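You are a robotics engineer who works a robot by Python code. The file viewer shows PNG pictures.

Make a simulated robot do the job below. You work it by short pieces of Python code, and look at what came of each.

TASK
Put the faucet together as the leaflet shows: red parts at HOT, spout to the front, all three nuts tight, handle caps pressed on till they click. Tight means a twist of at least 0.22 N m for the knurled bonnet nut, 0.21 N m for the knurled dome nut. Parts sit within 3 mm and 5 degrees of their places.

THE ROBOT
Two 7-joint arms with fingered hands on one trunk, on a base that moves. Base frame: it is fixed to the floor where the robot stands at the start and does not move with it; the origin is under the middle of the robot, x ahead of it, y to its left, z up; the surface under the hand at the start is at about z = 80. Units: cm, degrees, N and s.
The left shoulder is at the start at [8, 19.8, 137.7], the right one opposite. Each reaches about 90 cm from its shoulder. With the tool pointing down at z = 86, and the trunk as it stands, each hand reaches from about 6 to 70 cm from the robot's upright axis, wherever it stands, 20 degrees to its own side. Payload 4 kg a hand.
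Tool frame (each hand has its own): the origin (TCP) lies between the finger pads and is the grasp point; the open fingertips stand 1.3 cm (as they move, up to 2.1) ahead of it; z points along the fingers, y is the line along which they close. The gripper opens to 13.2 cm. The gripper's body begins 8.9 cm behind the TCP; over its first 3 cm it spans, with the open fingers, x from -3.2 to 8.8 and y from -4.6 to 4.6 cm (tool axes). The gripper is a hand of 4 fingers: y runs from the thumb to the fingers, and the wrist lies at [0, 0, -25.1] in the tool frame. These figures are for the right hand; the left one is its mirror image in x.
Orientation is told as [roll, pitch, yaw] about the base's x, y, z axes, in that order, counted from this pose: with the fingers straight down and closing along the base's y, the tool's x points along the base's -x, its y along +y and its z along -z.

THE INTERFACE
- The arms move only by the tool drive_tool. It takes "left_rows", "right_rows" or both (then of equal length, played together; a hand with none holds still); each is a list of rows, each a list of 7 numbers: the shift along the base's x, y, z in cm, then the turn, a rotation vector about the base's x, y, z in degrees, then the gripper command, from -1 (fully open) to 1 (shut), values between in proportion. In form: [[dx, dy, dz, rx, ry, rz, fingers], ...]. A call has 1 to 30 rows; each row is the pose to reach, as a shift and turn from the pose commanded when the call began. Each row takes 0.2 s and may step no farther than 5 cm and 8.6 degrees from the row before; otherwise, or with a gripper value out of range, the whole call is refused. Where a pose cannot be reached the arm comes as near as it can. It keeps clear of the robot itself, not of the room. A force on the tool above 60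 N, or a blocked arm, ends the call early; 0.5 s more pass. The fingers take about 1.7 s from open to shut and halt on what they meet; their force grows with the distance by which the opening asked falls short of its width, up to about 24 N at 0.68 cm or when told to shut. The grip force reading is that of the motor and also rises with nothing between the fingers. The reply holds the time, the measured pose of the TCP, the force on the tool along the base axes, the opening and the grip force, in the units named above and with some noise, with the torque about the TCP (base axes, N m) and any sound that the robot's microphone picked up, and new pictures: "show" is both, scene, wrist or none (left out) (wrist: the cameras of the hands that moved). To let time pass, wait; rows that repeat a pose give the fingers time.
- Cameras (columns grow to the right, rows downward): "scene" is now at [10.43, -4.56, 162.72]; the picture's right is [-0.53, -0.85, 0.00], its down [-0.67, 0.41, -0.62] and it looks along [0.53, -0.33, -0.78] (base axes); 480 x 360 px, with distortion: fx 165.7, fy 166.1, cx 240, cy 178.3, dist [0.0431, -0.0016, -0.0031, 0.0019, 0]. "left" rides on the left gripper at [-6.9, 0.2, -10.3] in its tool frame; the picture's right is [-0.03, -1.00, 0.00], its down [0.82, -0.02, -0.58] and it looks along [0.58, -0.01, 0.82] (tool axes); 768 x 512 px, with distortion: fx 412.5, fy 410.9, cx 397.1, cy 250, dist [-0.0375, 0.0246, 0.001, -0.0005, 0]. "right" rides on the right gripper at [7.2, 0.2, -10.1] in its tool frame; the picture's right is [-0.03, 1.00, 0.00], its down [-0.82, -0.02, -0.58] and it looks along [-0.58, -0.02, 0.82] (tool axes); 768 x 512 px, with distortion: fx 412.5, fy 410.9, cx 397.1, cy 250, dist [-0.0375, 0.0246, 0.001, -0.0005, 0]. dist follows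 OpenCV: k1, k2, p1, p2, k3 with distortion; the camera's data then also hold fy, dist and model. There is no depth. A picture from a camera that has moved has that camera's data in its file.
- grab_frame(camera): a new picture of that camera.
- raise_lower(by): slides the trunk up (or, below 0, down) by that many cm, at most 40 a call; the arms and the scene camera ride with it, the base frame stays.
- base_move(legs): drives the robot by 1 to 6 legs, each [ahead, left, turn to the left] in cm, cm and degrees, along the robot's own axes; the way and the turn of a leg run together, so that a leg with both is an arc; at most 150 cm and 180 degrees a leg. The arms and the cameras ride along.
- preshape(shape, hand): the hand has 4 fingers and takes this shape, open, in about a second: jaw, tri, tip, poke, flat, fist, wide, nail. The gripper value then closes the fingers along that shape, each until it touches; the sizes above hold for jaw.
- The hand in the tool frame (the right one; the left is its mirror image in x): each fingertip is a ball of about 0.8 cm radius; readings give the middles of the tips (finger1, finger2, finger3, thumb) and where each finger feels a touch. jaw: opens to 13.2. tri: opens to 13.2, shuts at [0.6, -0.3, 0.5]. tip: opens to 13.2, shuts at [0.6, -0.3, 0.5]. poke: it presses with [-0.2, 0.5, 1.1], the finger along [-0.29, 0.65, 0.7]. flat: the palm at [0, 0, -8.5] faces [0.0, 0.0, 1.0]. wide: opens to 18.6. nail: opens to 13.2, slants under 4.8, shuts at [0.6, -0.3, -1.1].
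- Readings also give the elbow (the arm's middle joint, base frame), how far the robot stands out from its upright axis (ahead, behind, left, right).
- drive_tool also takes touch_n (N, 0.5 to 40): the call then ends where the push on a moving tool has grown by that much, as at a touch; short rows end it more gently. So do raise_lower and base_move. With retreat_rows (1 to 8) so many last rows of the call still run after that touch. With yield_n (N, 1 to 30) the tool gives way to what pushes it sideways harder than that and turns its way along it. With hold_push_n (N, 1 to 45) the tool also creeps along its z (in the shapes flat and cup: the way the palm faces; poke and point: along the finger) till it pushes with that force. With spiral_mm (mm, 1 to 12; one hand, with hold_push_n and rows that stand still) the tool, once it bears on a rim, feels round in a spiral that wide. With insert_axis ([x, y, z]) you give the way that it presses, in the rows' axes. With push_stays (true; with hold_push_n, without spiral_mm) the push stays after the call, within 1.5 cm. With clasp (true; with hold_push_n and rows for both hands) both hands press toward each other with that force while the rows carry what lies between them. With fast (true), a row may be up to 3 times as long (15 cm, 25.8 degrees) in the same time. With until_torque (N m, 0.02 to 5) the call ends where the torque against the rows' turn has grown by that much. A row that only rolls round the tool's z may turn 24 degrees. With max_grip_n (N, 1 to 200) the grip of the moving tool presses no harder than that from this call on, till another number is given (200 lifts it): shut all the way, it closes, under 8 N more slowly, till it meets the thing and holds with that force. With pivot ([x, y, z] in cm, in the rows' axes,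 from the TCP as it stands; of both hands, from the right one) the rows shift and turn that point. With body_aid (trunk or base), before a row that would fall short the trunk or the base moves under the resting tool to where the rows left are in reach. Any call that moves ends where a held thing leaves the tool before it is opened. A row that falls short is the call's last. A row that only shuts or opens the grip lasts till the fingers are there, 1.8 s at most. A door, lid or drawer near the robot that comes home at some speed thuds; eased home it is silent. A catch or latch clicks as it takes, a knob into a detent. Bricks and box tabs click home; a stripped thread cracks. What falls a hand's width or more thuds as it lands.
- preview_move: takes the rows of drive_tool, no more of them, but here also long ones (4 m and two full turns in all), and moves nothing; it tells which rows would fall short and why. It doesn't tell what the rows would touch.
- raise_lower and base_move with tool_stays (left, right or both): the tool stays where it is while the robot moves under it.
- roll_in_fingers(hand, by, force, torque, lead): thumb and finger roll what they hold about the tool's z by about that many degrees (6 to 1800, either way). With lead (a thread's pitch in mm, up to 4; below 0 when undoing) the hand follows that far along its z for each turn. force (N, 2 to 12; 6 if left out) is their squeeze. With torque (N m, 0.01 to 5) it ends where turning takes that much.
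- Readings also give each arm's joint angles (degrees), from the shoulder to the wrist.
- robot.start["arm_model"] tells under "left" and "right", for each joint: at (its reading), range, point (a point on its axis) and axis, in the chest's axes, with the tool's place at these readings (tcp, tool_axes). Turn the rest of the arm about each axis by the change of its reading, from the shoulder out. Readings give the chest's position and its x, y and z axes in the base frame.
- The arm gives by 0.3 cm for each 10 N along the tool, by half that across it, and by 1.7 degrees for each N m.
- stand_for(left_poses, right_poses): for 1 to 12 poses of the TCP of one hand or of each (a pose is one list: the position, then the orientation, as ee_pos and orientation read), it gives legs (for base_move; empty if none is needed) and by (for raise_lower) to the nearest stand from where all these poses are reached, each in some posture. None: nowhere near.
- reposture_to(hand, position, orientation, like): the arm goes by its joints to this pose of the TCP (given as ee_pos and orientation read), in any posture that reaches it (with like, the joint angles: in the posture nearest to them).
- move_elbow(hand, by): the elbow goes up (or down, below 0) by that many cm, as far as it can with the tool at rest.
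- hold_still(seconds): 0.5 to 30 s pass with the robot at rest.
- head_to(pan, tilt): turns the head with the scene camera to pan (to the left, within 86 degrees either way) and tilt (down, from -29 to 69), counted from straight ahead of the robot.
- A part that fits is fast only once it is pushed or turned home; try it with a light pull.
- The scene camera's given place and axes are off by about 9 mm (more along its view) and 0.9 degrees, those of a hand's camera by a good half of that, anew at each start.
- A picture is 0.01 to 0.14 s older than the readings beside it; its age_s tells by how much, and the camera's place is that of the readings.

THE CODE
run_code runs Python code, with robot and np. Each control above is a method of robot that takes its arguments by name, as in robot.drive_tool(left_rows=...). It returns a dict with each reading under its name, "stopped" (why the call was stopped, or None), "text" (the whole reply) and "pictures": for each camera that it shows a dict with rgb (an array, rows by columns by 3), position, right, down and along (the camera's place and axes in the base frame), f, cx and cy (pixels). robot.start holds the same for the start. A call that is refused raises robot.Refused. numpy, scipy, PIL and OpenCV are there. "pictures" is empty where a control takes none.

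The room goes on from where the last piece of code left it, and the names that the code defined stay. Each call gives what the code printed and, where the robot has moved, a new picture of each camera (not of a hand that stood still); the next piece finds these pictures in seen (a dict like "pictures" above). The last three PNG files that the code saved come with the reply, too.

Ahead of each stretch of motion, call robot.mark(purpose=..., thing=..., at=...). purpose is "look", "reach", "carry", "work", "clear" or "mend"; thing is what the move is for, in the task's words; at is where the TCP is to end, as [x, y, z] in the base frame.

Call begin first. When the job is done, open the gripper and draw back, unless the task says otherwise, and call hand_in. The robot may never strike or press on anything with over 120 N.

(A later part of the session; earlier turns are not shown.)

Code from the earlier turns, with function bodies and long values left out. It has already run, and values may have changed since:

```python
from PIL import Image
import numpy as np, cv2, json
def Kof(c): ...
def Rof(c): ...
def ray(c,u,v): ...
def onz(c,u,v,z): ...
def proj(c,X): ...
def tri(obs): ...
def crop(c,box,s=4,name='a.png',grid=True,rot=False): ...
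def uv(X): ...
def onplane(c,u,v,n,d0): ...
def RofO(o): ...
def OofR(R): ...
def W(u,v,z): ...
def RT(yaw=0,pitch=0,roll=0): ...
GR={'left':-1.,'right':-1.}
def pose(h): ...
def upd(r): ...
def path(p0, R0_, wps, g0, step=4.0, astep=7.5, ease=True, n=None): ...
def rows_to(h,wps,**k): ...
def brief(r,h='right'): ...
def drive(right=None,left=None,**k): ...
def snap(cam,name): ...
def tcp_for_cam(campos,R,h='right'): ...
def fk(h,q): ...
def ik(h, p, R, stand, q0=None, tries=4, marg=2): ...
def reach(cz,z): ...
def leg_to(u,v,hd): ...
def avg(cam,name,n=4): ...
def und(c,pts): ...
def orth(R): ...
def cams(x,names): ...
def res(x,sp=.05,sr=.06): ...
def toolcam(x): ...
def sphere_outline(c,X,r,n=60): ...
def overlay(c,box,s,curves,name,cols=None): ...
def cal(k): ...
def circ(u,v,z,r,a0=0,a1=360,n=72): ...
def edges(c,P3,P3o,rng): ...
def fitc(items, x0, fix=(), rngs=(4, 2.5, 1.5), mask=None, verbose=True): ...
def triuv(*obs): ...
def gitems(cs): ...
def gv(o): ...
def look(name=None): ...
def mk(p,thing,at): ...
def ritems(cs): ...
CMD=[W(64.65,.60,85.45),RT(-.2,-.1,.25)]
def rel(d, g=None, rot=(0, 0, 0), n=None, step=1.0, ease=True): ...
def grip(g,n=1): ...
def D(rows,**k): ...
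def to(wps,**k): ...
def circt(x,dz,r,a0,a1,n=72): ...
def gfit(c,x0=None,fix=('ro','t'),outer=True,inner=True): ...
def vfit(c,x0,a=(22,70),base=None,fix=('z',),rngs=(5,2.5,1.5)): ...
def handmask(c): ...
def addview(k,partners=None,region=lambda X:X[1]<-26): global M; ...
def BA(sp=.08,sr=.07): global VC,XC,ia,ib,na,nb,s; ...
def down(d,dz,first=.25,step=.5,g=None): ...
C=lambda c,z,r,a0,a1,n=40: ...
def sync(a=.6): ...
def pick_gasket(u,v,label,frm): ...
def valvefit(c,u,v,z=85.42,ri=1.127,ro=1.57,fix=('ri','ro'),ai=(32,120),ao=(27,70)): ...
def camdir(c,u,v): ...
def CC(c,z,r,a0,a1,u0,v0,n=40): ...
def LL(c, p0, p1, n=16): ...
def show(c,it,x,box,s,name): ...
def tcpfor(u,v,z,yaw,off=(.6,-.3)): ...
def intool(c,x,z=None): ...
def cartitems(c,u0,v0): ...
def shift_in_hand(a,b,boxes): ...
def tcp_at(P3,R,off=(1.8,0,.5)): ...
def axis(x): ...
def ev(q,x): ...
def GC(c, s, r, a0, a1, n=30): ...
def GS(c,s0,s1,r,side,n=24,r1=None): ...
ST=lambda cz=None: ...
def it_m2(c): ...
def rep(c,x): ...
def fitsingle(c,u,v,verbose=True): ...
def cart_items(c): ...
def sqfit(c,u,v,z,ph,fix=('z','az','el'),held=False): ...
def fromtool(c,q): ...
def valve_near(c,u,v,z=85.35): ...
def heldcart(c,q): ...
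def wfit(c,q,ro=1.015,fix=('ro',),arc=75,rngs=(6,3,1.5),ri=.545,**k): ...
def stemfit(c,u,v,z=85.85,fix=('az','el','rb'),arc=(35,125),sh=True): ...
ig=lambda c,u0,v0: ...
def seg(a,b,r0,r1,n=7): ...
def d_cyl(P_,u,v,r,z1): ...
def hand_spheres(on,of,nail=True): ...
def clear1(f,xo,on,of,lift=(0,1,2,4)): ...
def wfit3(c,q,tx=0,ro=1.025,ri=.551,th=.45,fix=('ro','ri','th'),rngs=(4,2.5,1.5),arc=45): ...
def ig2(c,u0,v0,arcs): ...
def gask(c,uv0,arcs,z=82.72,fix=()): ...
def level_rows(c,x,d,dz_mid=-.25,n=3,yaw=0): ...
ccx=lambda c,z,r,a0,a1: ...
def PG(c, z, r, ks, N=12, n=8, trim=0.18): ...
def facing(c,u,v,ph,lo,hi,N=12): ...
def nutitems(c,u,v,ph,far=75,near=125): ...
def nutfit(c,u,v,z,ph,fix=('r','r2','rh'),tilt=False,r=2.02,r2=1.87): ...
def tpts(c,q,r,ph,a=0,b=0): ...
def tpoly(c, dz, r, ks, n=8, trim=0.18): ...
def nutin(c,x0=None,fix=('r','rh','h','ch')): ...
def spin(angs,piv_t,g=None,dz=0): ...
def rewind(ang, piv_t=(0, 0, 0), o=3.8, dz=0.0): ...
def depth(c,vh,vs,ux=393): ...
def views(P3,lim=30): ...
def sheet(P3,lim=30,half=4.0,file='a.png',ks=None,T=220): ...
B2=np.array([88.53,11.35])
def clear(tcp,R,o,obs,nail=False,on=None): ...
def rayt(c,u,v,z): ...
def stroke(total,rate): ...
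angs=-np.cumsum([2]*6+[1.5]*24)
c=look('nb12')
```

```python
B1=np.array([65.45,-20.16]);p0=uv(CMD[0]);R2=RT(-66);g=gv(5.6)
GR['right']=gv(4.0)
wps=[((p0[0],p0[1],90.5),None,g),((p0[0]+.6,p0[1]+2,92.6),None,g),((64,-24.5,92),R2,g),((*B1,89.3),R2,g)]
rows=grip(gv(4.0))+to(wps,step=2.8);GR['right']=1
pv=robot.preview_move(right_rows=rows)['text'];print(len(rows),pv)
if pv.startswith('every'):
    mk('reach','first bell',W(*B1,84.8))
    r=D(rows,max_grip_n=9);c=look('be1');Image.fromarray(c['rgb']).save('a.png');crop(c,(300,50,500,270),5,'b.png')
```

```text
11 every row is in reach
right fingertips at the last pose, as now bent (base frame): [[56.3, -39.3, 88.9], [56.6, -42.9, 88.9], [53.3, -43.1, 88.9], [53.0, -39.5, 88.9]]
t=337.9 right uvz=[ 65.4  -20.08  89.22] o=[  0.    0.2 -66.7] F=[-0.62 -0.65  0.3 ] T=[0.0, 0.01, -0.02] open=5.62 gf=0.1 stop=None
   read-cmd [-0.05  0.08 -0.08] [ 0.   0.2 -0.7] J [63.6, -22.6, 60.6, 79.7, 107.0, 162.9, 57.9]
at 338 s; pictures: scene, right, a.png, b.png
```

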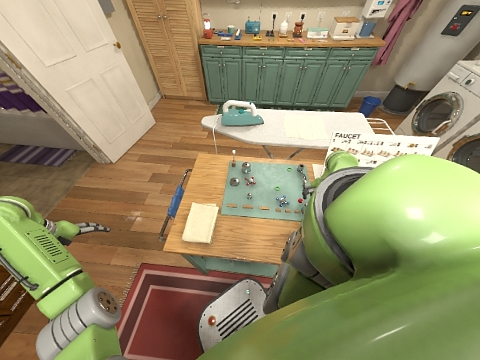

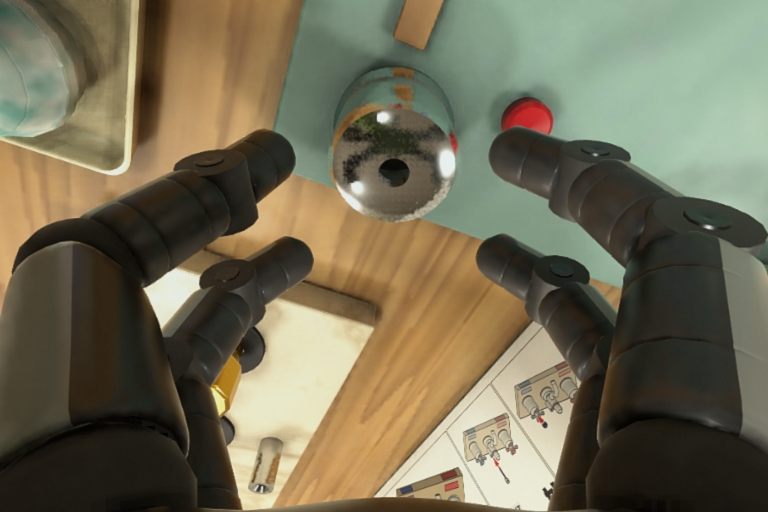

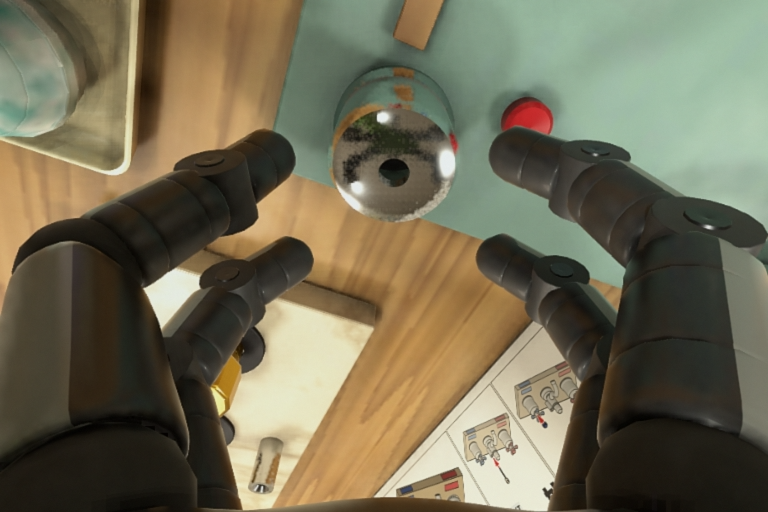

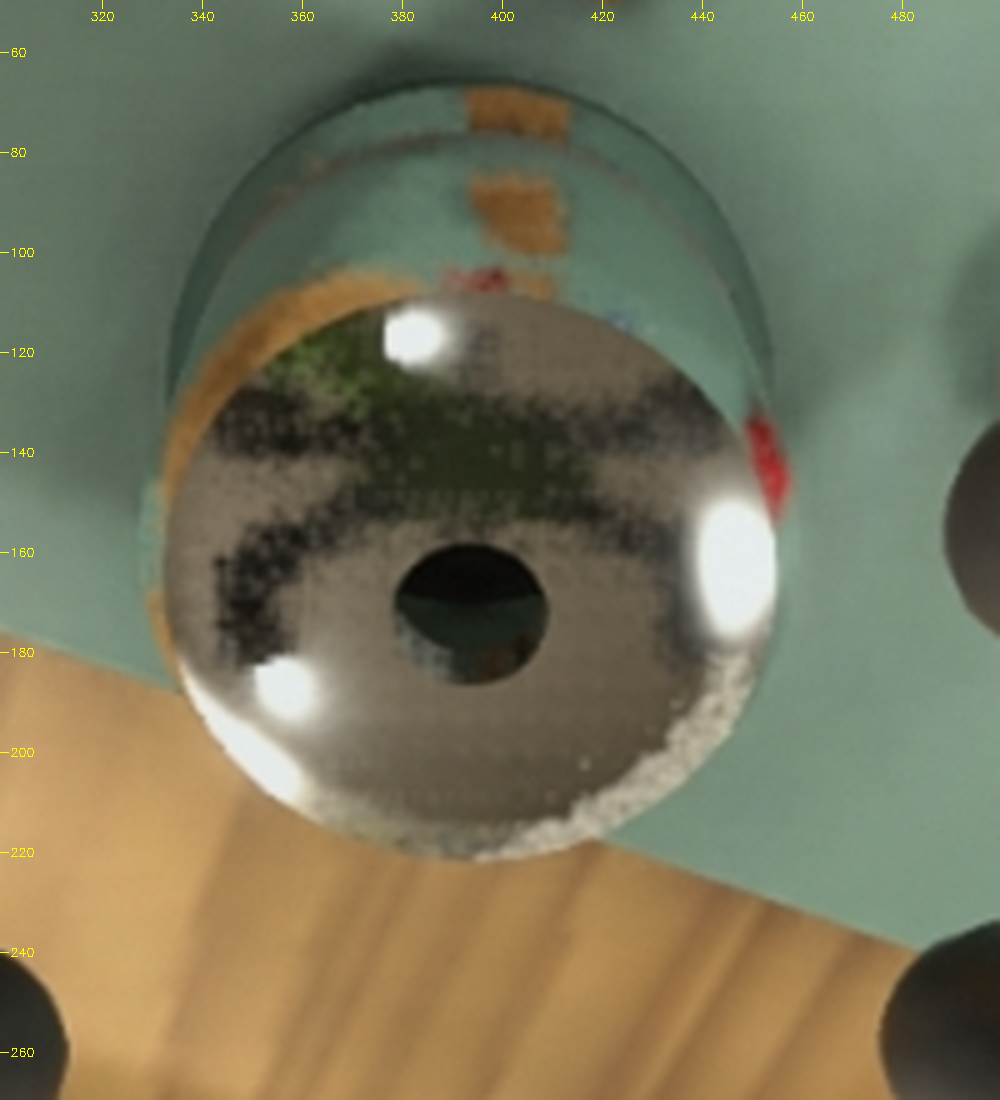

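```python
def bellitems(c,u,v,base=(105,255),sh=((0,360),),hole=True):
    it=[CC(c,'z','rh',0,360,u,v)] if hole else []
    it+=[CC(c,'z-ds','rs',a0,a1,u,v) for a0,a1 in sh]
    if base: it+=[CC(c,'z-H','rb',*base,u,v)]
    return it
itb=bellitems(c,*B1)
xB=fitc(itb,dict(u=65.45,v=-20.1,z=85.9,rh=.58,ds=.45,rs=2.33,H=5.0,rb=2.85),fix=('z','H'),rngs=(6,3,1.5));print(intool(c,xB))
show(c,itb,xB,(300,50,500,240),5,'a.png')
cm=cal('m3');q=np.ravel(proj(cm,W(65.45,-20.16,83.5)[None])).astype(int)
itm=bellitems(cm,*B1)
xm=fitc(itm,dict(xB),fix=('rh','rs','rb'),rngs=(6,3,1.5))
show(cm,itm,xm,(q[0]-70,q[1]-80,q[0]+70,q[1]+80),6,'b.png')
```

```text
{'u': 65.274, 'v': -20.093, 'z': 85.9, 'rh': 0.568, 'ds': 0.287, 'rs': 2.301, 'H': 5.0, 'rb': 2.82} n 108 med 0.1
[-0.03 -0.04  3.38]
{'u': 65.378, 'v': -20.151, 'z': 85.871, 'rh': 0.568, 'ds': 0.295, 'rs': 2.301, 'H': 5.105, 'rb': 2.82} n 108 med 0.22
at 338 s; pictures: a.png, b.png
```

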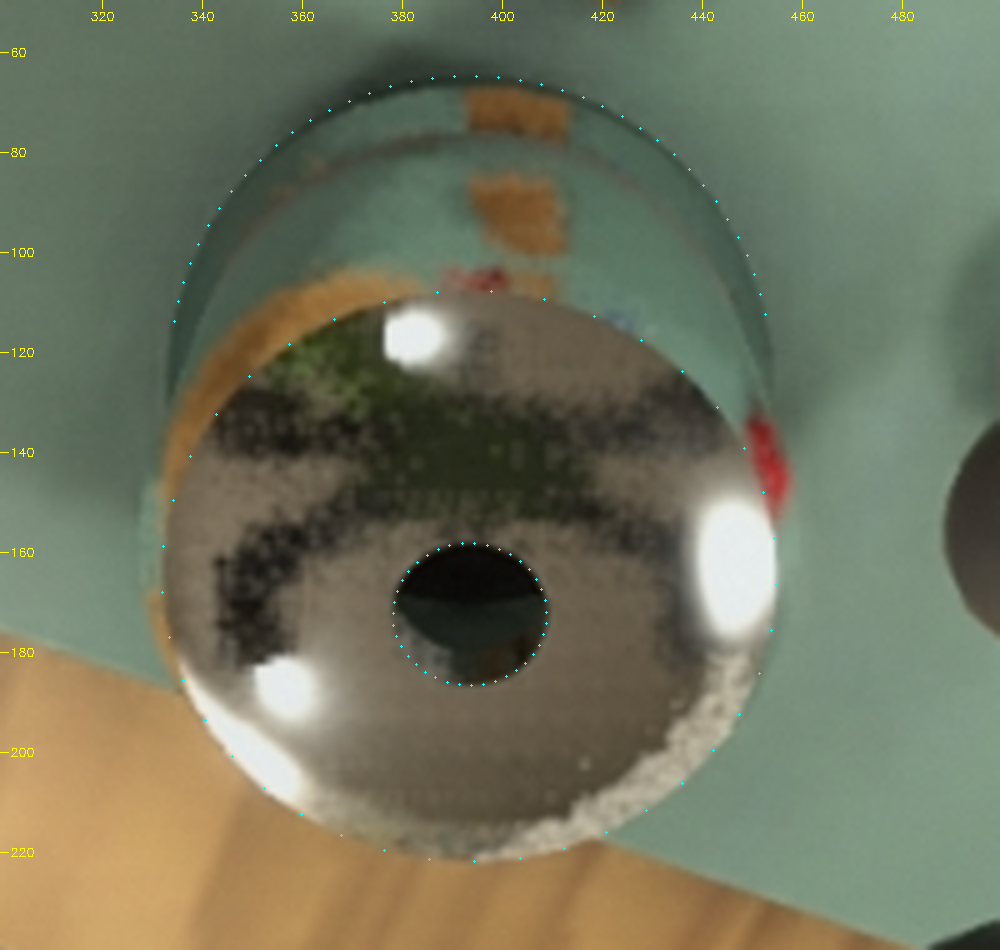

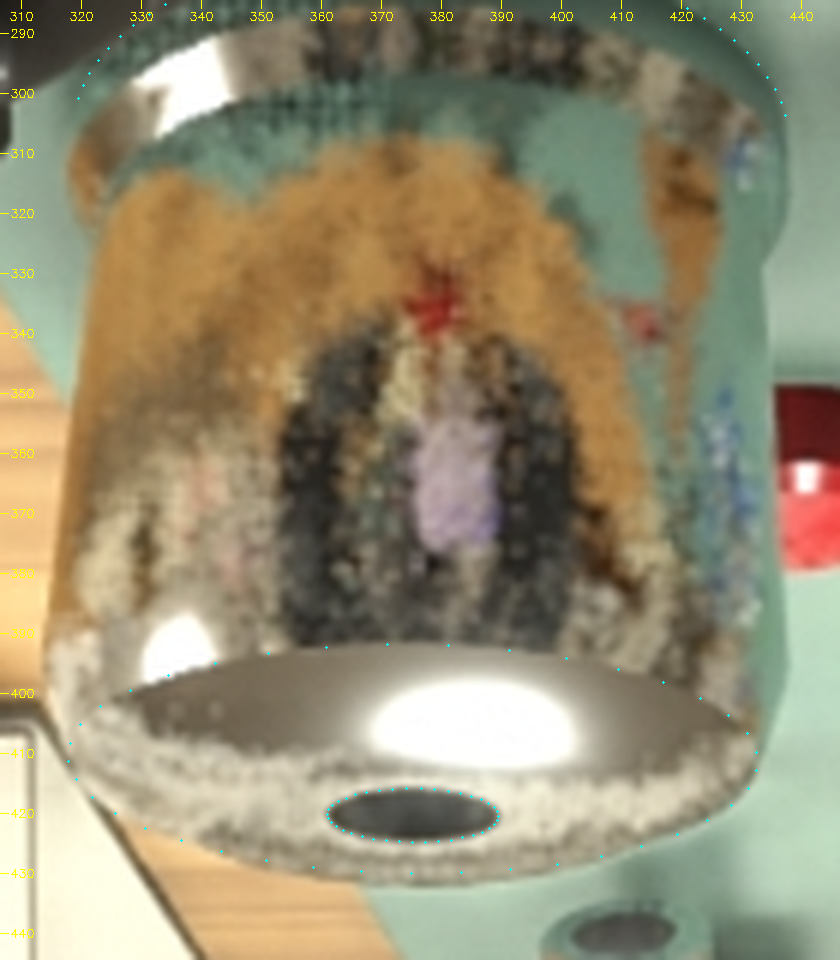

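```python
d=uv(c['ctcp'][1]@np.array([-.03,-.07,0]))
rows=rel((d[0],d[1],-4.75),g=gv(5.0),step=1.1)
r=D(rows+[rows[-1][:6]+[1.]],max_grip_n=9);print(r['right_fingertips'])
c=look('be2');Image.fromarray(c['rgb']).save('a.png')
itb=bellitems(c,*B1,base=(160,200),sh=((-60,60),(150,210)))
xB2=fitc(itb,dict(xB),fix=('rh','ds','rs','H','rb'),rngs=(6,3,1.5));print(intool(c,xB2));show(c,itb,xB2,(290,90,510,330),4,'b.png')
```

```text
t=340.7 right uvz=[ 65.34 -20.39  84.6 ] o=[  0.    0.2 -66.7] F=[ 0.38 -0.18  0.6 ] T=[0.01, 0.0, 0.02] open=3.74 gf=6.3 stop=None
   read-cmd [-0.06 -0.18  0.05] [ 0.   0.2 -0.7] J [63.9, -17.5, 45.7, 85.2, 118.5, 149.9, 69.1]
    right_touch: [[1.49, 2.51, 0.58], [-1.46, 2.21, 0.49], [-1.43, -1.91, 0.47], [1.65, -2.12, 0.57]]
[[1.68, 2.9, 0.5], [-1.79, 2.59, 0.51], [-1.85, -2.3, 0.48], [1.85, -2.6, 0.48]]
{'u': 65.313, 'v': -20.108, 'z': 86.003, 'rh': 0.568, 'ds': 0.287, 'rs': 2.301, 'H': 5.0, 'rb': 2.82} n 132 med 0.12
[ 0.16  0.07 -1.33]
at 341 s; pictures: scene, right, a.png, b.png
```

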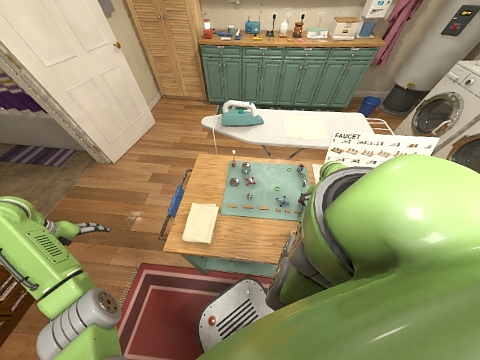

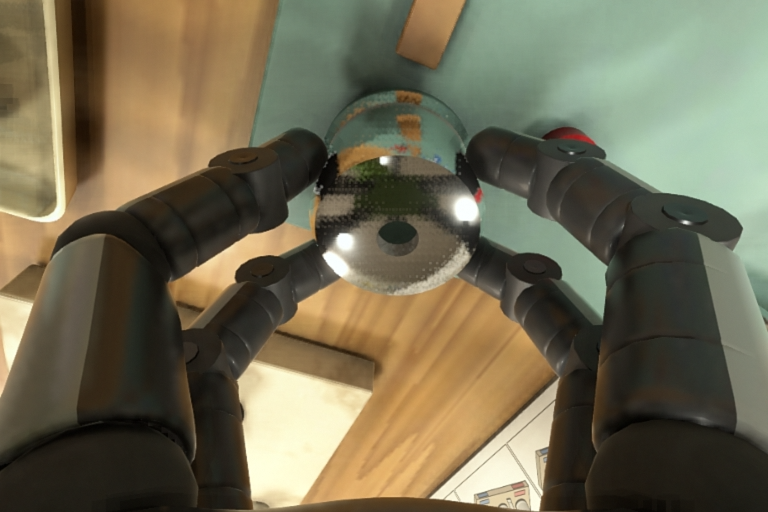

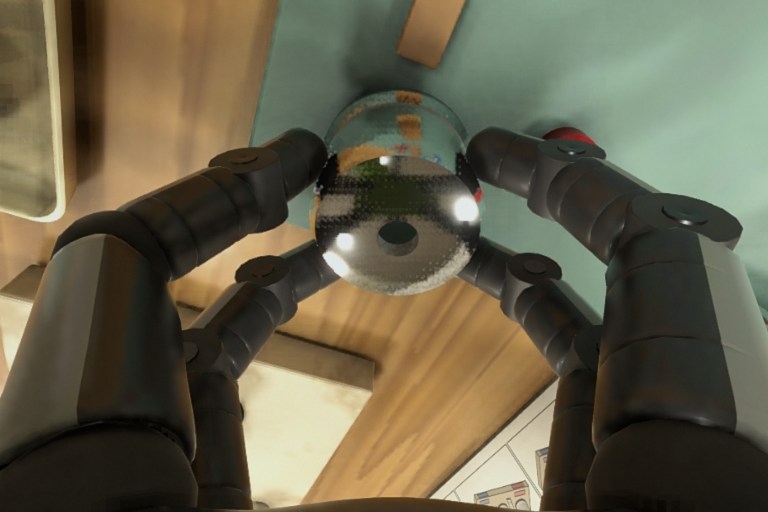

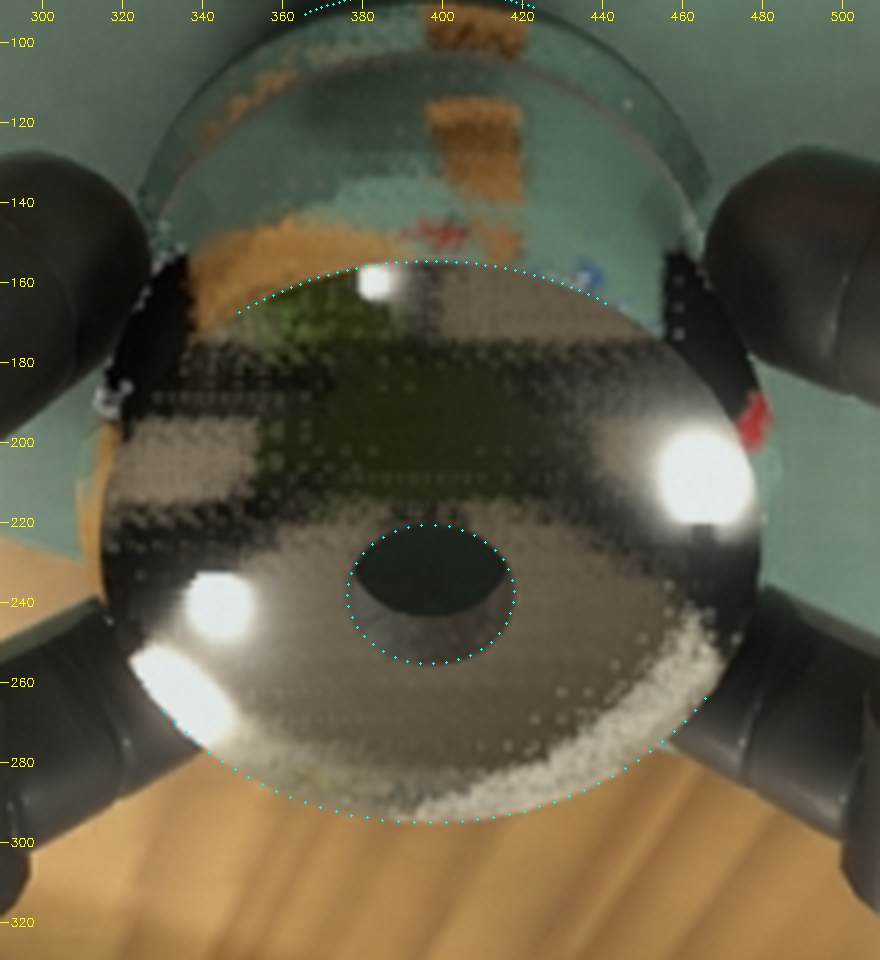

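```python
R1=RT(-66);CO=np.array([59.95,-56.35]);pe=tcp_at((*CO,94.4),R1,(.16,.07,0));p0=uv(CMD[0])
wps=[((p0[0],p0[1],p0[2]+2),None),((65.3,-24,91),R1),((64.5,-31,95.2),R1),((61.5,-50,95.5),R1),(pe,R1)]
rows=to(wps,step=3.6)
pv=robot.preview_move(right_rows=rows)['text'];print(len(rows),pv)
if pv.startswith('every'):
    mk('carry','first bell',W(*CO,86.4))
    r=D(rows);c=look('be3');Image.fromarray(c['rgb']).save('a.png');print(r['right_fingertips'])
```

```text
14 every row is in reach
right fingertips at the last pose, as now bent (base frame): [[40.0, -71.5, 93.9], [40.0, -75.2, 93.9], [35.1, -75.5, 93.9], [34.6, -71.8, 93.9]]
t=344.1 right uvz=[ 59.87 -56.65  94.42] o=[  0.    0.3 -66.7] F=[-0.79  0.14 -1.6 ] T=[-0.02, 0.03, 0.01] open=3.46 gf=9.5 stop=None
   read-cmd [-0.08 -0.12  0.02] [ 0.   0.3 -0.7] J [100.9, 40.1, 28.2, 38.3, 129.1, 136.0, 42.7]
    right_touch: [[1.49, 2.4, 0.51], [-1.37, 2.09, 0.45], [-1.48, -1.8, 0.55], [1.72, -2.09, 0.53]]
[[1.68, 2.9, 0.5], [-1.76, 2.52, 0.52], [-1.76, -2.14, 0.53], [1.85, -2.6, 0.48]]
at 344 s; pictures: scene, right, a.png
```

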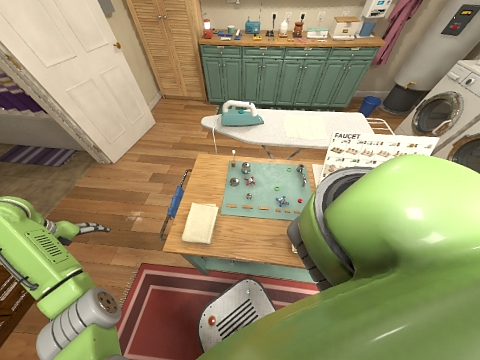

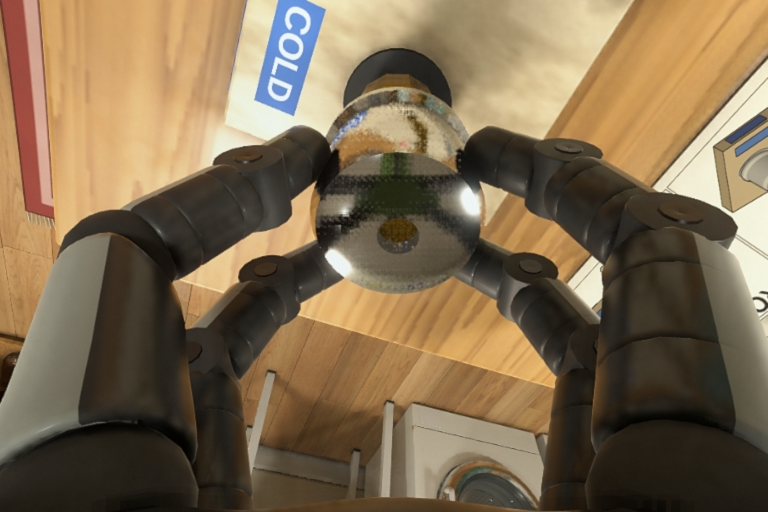

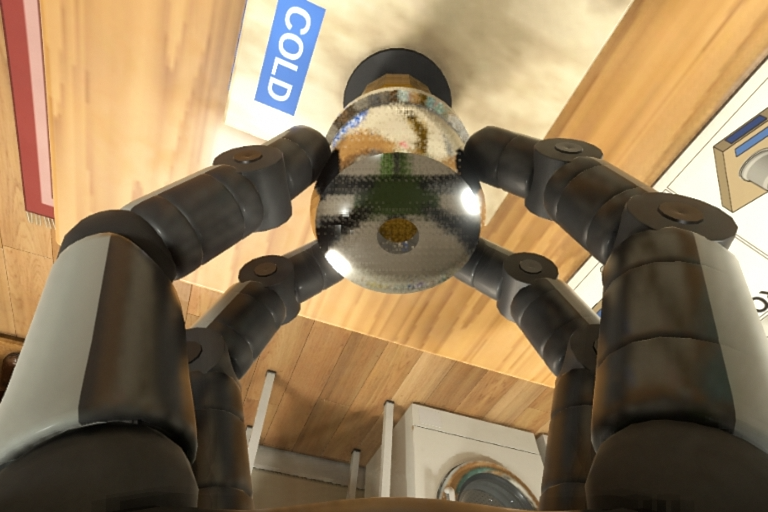

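```python
def bellin(c,q0=(.2,.08,-1.33),tilt=True):
    P=fromtool(c,q0);it=bellitems(c,P[0],P[1],base=(135,225),sh=((-55,55),(140,220)))
    x0=dict(xB,u=P[0],v=P[1],z=P[2],rb=2.80)
    if tilt: x0.update(a=0,b=0)
    x=fitc(it,x0,fix=('rh','ds','rs','H','rb'),rngs=(5,3,1.5));return x,it
xb,itb=bellin(c);print(intool(c,xb))
xb0,_=bellin(c,tilt=False);print(intool(c,xb0))
g=gask(c,CO,[(95,265)]);print(intool(c,g),intool(c,g,89))
itn=PG(c,'z-h','r',facing(c,*CO,0,150,180))
show(c,itb,xb,(290,30,510,310),4,'b.png');crop(c,(335,40,460,120),8,'a.png')
```

```text
{'u': 59.818, 'v': -56.298, 'z': 95.761, 'rh': 0.568, 'ds': 0.287, 'rs': 2.301, 'H': 5.0, 'rb': 2.8, 'a': 0.006, 'b': -0.005} n 152 med 0.21
[ 0.22  0.08 -1.3 ]
{'u': 59.821, 'v': -56.302, 'z': 95.768, 'rh': 0.568, 'ds': 0.287, 'rs': 2.301, 'H': 5.0, 'rb': 2.8} n 153 med 0.27
[ 0.22  0.08 -1.31]
{'u': 59.936, 'v': -56.406, 'z': 82.932} n 40 med 0.02
[ 0.04  0.14 11.52] [0.06 0.14 5.46]
at 344 s; pictures: b.png, a.png
```

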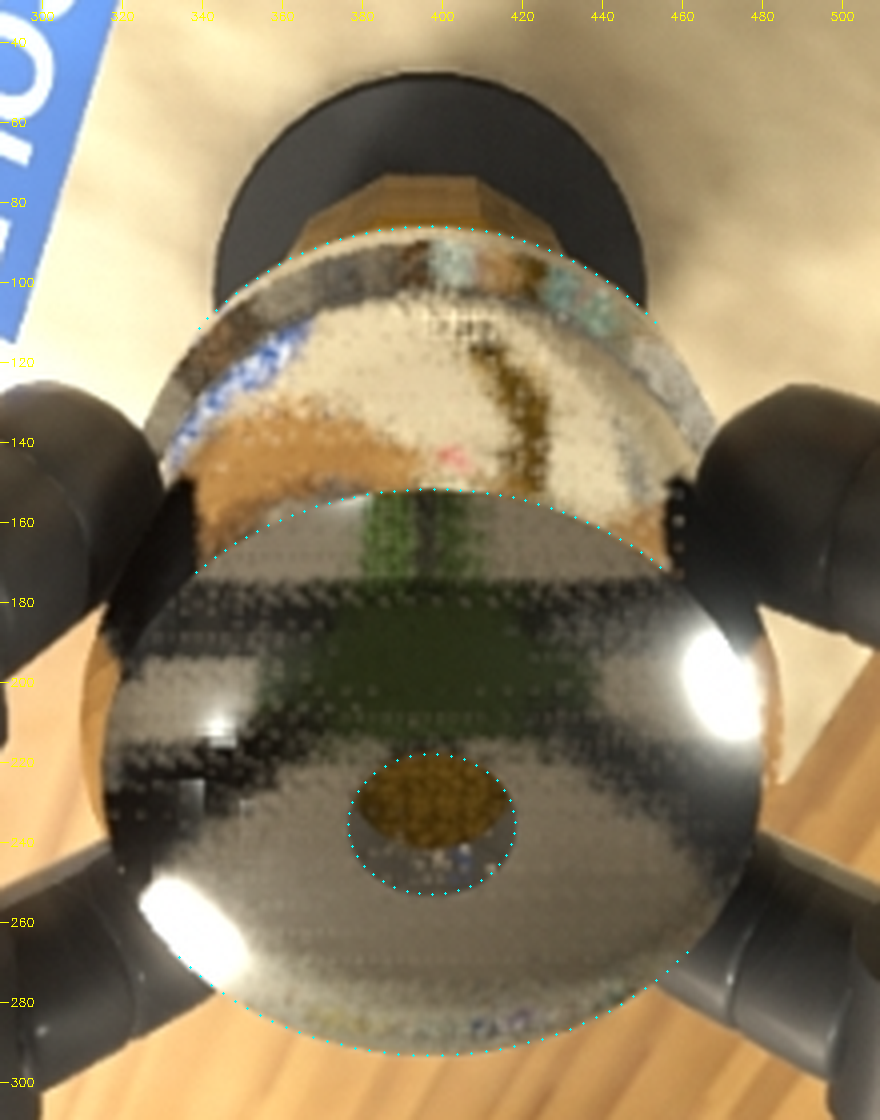

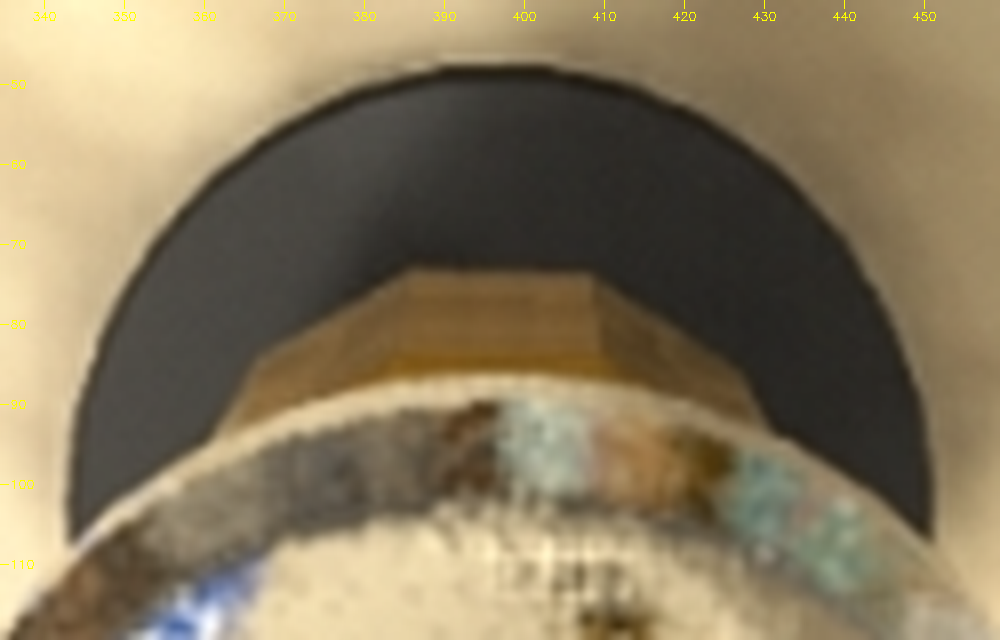

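```python
P=fromtool(c,(.05,.12,9.6))
ph0=camdir(c,P[0],P[1])+180+15
itn=PG(c,'z','r',facing(c,P[0],P[1],ph0,140,180))
for z in (84.65,84.85):
    xn=fitc(itn,dict(u=P[0],v=P[1],z=z,r=2.047,ph=ph0),fix=('z','r'),rngs=(4,2,1.5));print(intool(c,xn,89))
d=uv(c['ctcp'][1]@np.array([-.17,.05,0]))
r=D(down(d[:2],8.6,first=.4,step=.5),touch_n=3)
c=look('be4');crop(c,(290,60,510,340),4,'b.png')
```

```text
{'u': 59.854, 'v': -56.346, 'z': 84.65, 'r': 2.047, 'ph': 126.405} n 24 med 0.0
[0.14 0.09 5.46]
{'u': 59.834, 'v': -56.311, 'z': 84.85, 'r': 2.047, 'ph': 126.299} n 24 med 0.01
[0.18 0.08 5.46]
t=346.6 right uvz=[ 60.14 -56.79  90.53] o=[ -0.1   0.2 -66.7] F=[-0.17  0.47 -1.1 ] T=[0.05, 0.02, 0.0] open=3.63 gf=9.2 stop=stopped in row 10 (right hand): the force on the tool changed by as much as was asked; the commanded pose now lies on the row's line, as far along as the tool got
   read-cmd [0. 0. 0.] [0. 0. 0.] J [100.7, 41.3, 21.3, 39.3, 134.4, 127.8, 48.3]
    right_touch: [[1.55, 2.42, 0.55], [-1.43, 2.2, 0.5], [-1.43, -1.81, 0.44], [1.74, -1.98, 0.51]]
    stopped in row 10 (right hand): the force on the tool changed by as much as was asked; the commanded pose now lies on the row's line, as far along as the tool got
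at 347 s; pictures: scene, right, b.png
```

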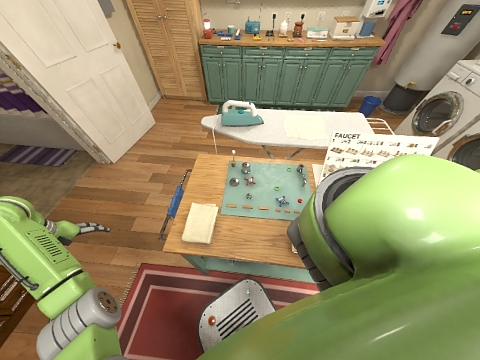

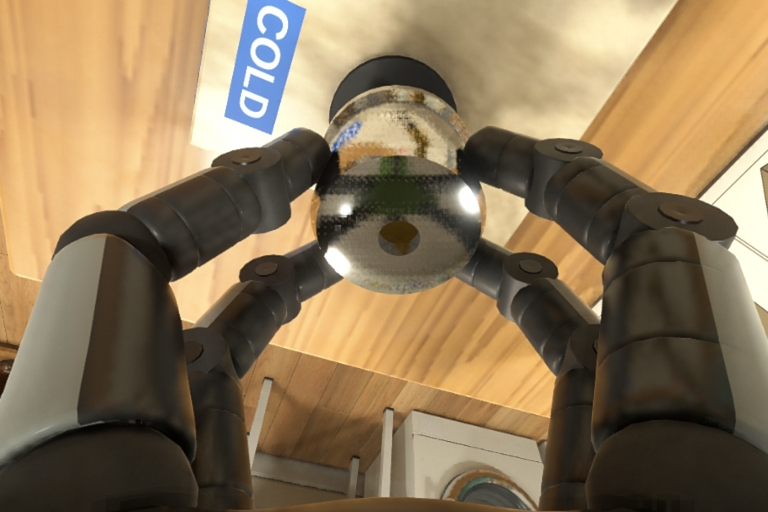

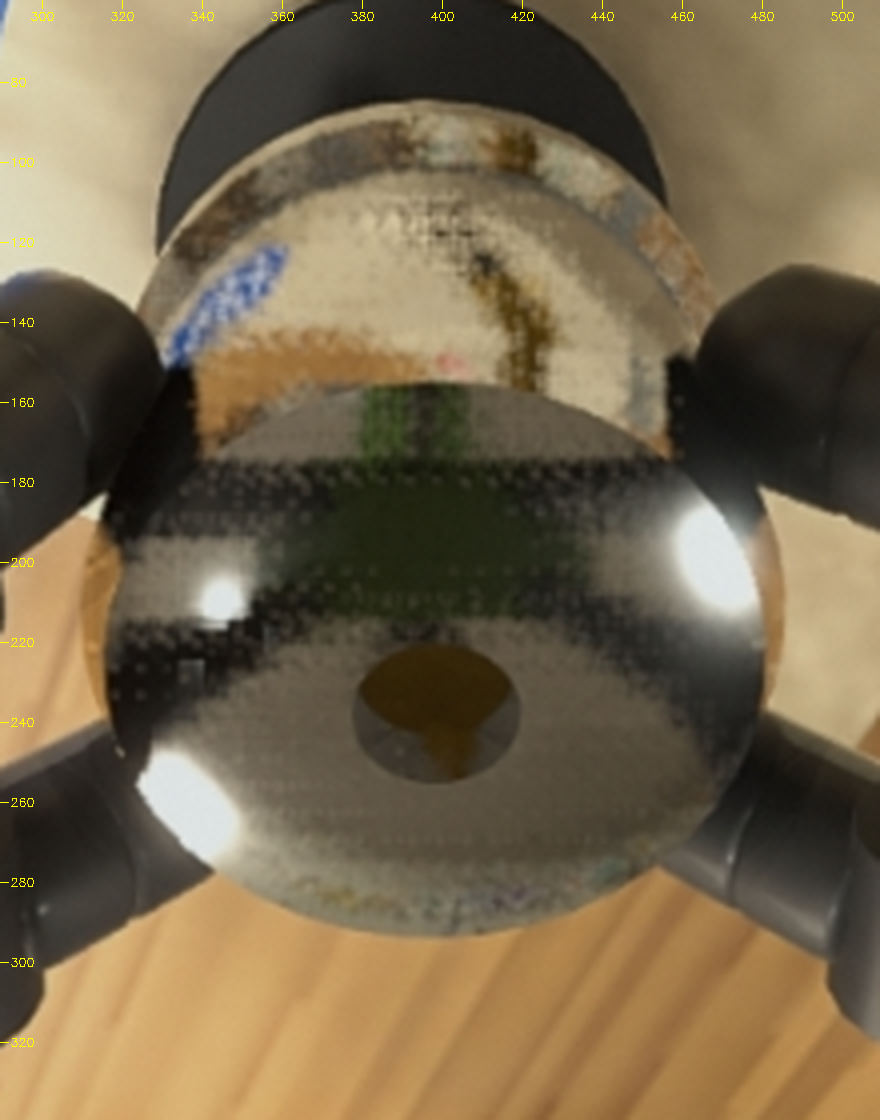

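```python
xb,itb=bellin(c);print(intool(c,xb),'bottom',intool(c,dict(u=xb['u']+xb['a']*5,v=xb['v']+xb['b']*5,z=xb['z']-5)))
g=gask(c,CO,[(100,260)]);print(intool(c,g),intool(c,g,89))
g=gask(c,CO,[(100,260)],z=82.85,fix=('z',));print(intool(c,g),intool(c,g,89))
show(c,itb,xb,(290,30,510,310),4,'b.png')
```

```text
{'u': 60.135, 'v': -56.596, 'z': 91.818, 'rh': 0.568, 'ds': 0.287, 'rs': 2.301, 'H': 5.0, 'rb': 2.8, 'a': -0.015, 'b': 0.013} n 154 med 0.03
[ 0.17  0.11 -1.33] bottom [0.24 0.07 3.67]
{'u': 59.882, 'v': -56.469, 'z': 82.849} n 40 med 0.03
[ 0.35 -0.07  7.64] [ 0.37 -0.07  1.48]
{'u': 59.882, 'v': -56.469, 'z': 82.85} n 40 med 0.01
[ 0.35 -0.07  7.63] [ 0.37 -0.07  1.48]
at 347 s; pictures: b.png
```

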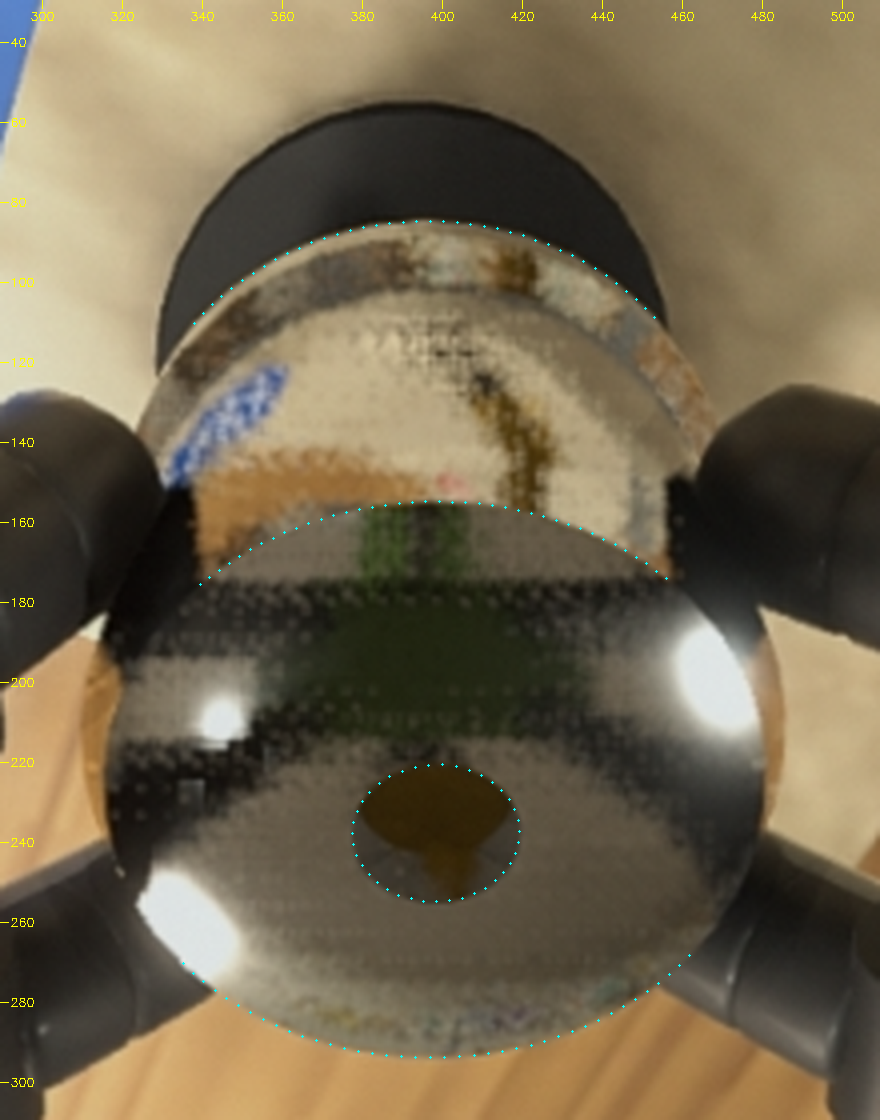

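```python
d=uv(c['ctcp'][1]@np.array([.21,-.17,0]))
r=D(down(d[:2],4.8,first=.0,step=.4),touch_n=3)
c=look('be5');crop(c,(290,50,510,340),4,'b.png')
xb,itb=bellin(c);print(intool(c,xb),'bottom',intool(c,dict(u=xb['u']+xb['a']*5,v=xb['v']+xb['b']*5,z=xb['z']-5)))
```

```text
t=349.7 right uvz=[ 59.99 -56.6   86.45] o=[  0.    0.2 -66.7] F=[ 0.26 -0.12 -1.2 ] T=[-0.01, 0.02, -0.05] open=3.66 gf=8.5 stop=stopped in row 13 (right hand): the force on the tool changed by as much as was asked; the commanded pose now lies on the row's line, as far along as the tool got
   read-cmd [0. 0. 0.] [0. 0. 0.] J [100.9, 41.6, 16.1, 39.5, 139.1, 120.2, 52.8]
    right_touch: [[1.58, 2.42, 0.52], [-1.46, 2.21, 0.5], [-1.44, -1.83, 0.41], [1.74, -2.07, 0.5]]
    stopped in row 13 (right hand): the force on the tool changed by as much as was asked; the commanded pose now lies on the row's line, as far along as the tool got
{'u': 59.873, 'v': -56.477, 'z': 87.805, 'rh': 0.568, 'ds': 0.287, 'rs': 2.301, 'H': 5.0, 'rb': 2.8, 'a': -0.003, 'b': 0.002} n 129 med 0.24
[ 0.18  0.1  -1.32] bottom [0.18 0.09 3.68]
at 350 s; pictures: scene, right, b.png
```

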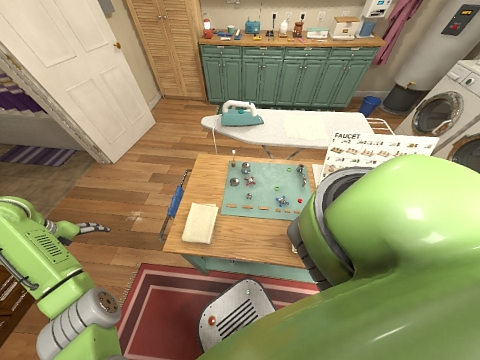

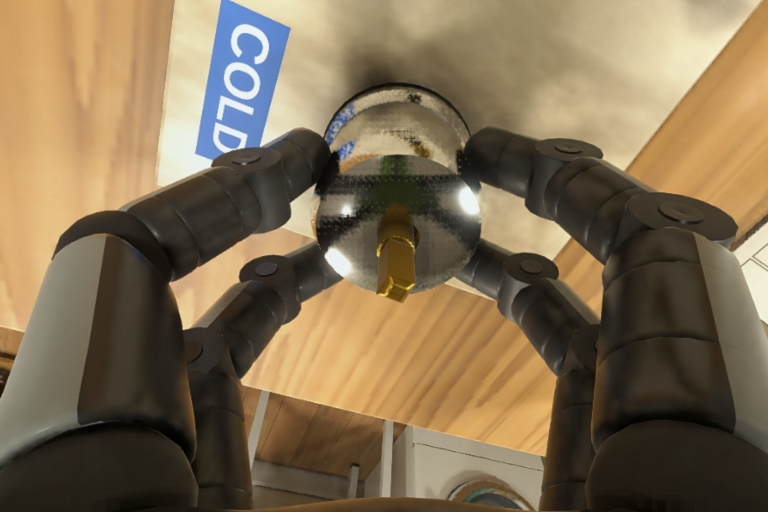

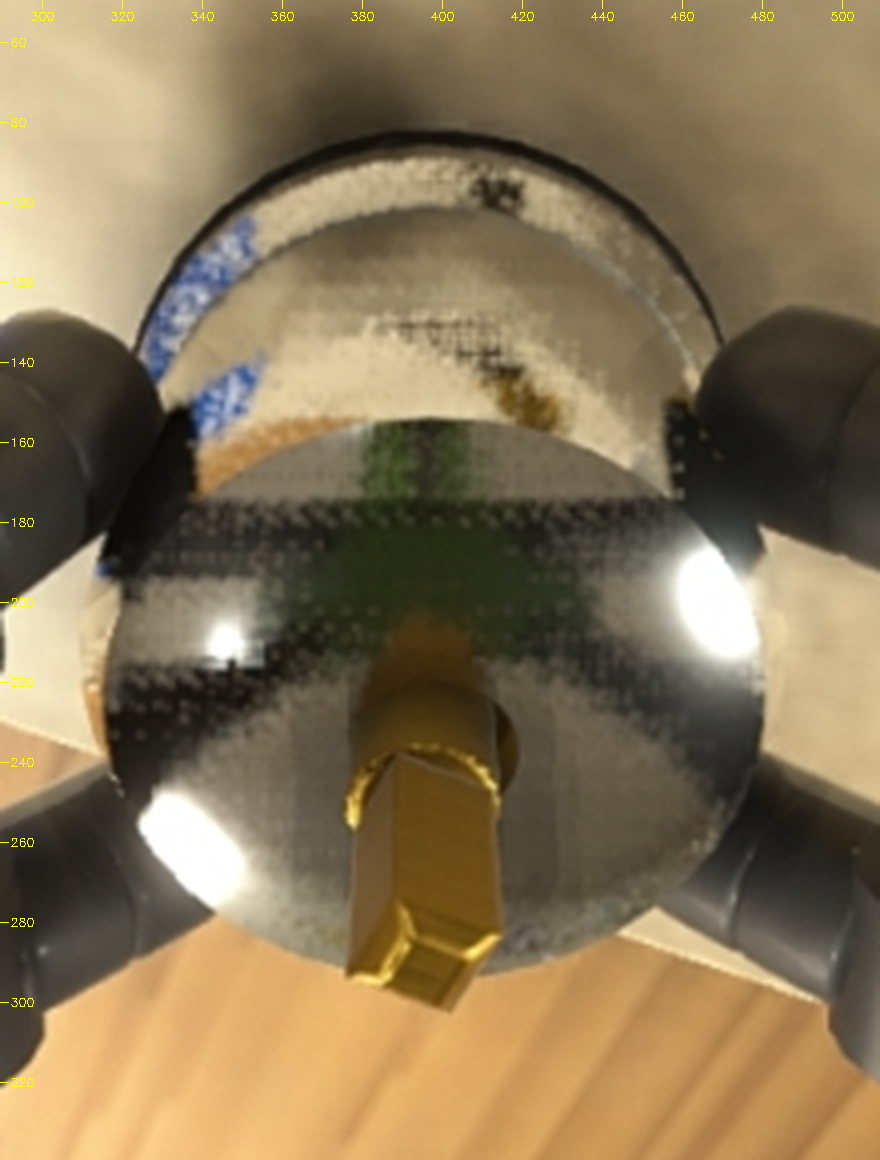

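```python
p0=uv(CMD[0]);R2=RT(40);g=gv(5.6)
print(clear((*B2,84.55),R2,5.6,dict(knob=(91.65,18.75,.85,93.0),cork=(91.58,19.01,1.15,84.3),rh=(80.2,8.5,3.3,82.7))))
GR['right']=gv(5.4)
wps=[((p0[0],p0[1],90.5),None,g),((p0[0]+.8,p0[1]+2,93.2),None,g),((66,-40,94.2),RT(-42),g),((84,4,93.5),RT(32),g),((*B2,89.3),R2,g)]
rows=grip(gv(5.4))+to(wps,step=4.2);GR['right']=1
pv=robot.preview_move(right_rows=rows)['text'];print(len(rows),pv)
if pv.startswith('every'):
    mk('reach','second bell',W(*B2,84.55))
    r=D(rows,max_grip_n=9);c=look('be6');Image.fromarray(c['rgb']).save('a.png')
    itb=bellitems(c,*B2);xb=fitc(itb,dict(xB,u=B2[0],v=B2[1]),fix=('rh','ds','rs','H','rb'),rngs=(8,4,1.5));print(intool(c,xb));show(c,itb,xb,(300,50,500,240),5,'b.png')
```

```text
{'knob': 3.16, 'cork': 3.47, 'rh': 2.59}
22 every row is in reach
right fingertips at the last pose, as now bent (base frame): [[84.4, -17.2, 88.9], [87.9, -16.3, 88.9], [89.5, -20.7, 88.9], [86.2, -22.3, 88.9]]
t=355.4 right uvz=[88.3  11.36 89.35] o=[ 0.2  0.  40.5] F=[ 0.35 -0.09  0.2 ] T=[0.02, -0.04, 0.0] open=5.55 gf=0.2 stop=None
   read-cmd [-0.23  0.01  0.05] [0.2 0.  0.5] J [21.6, 36.7, 24.9, 40.3, 134.8, 127.5, 20.5]
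{'u': 88.535, 'v': 11.494, 'z': 85.981, 'rh': 0.568, 'ds': 0.287, 'rs': 2.301, 'H': 5.0, 'rb': 2.82} n 118 med 0.04
[-0.15 -0.11  3.38]
at 355 s; pictures: scene, right, a.png, b.png
```

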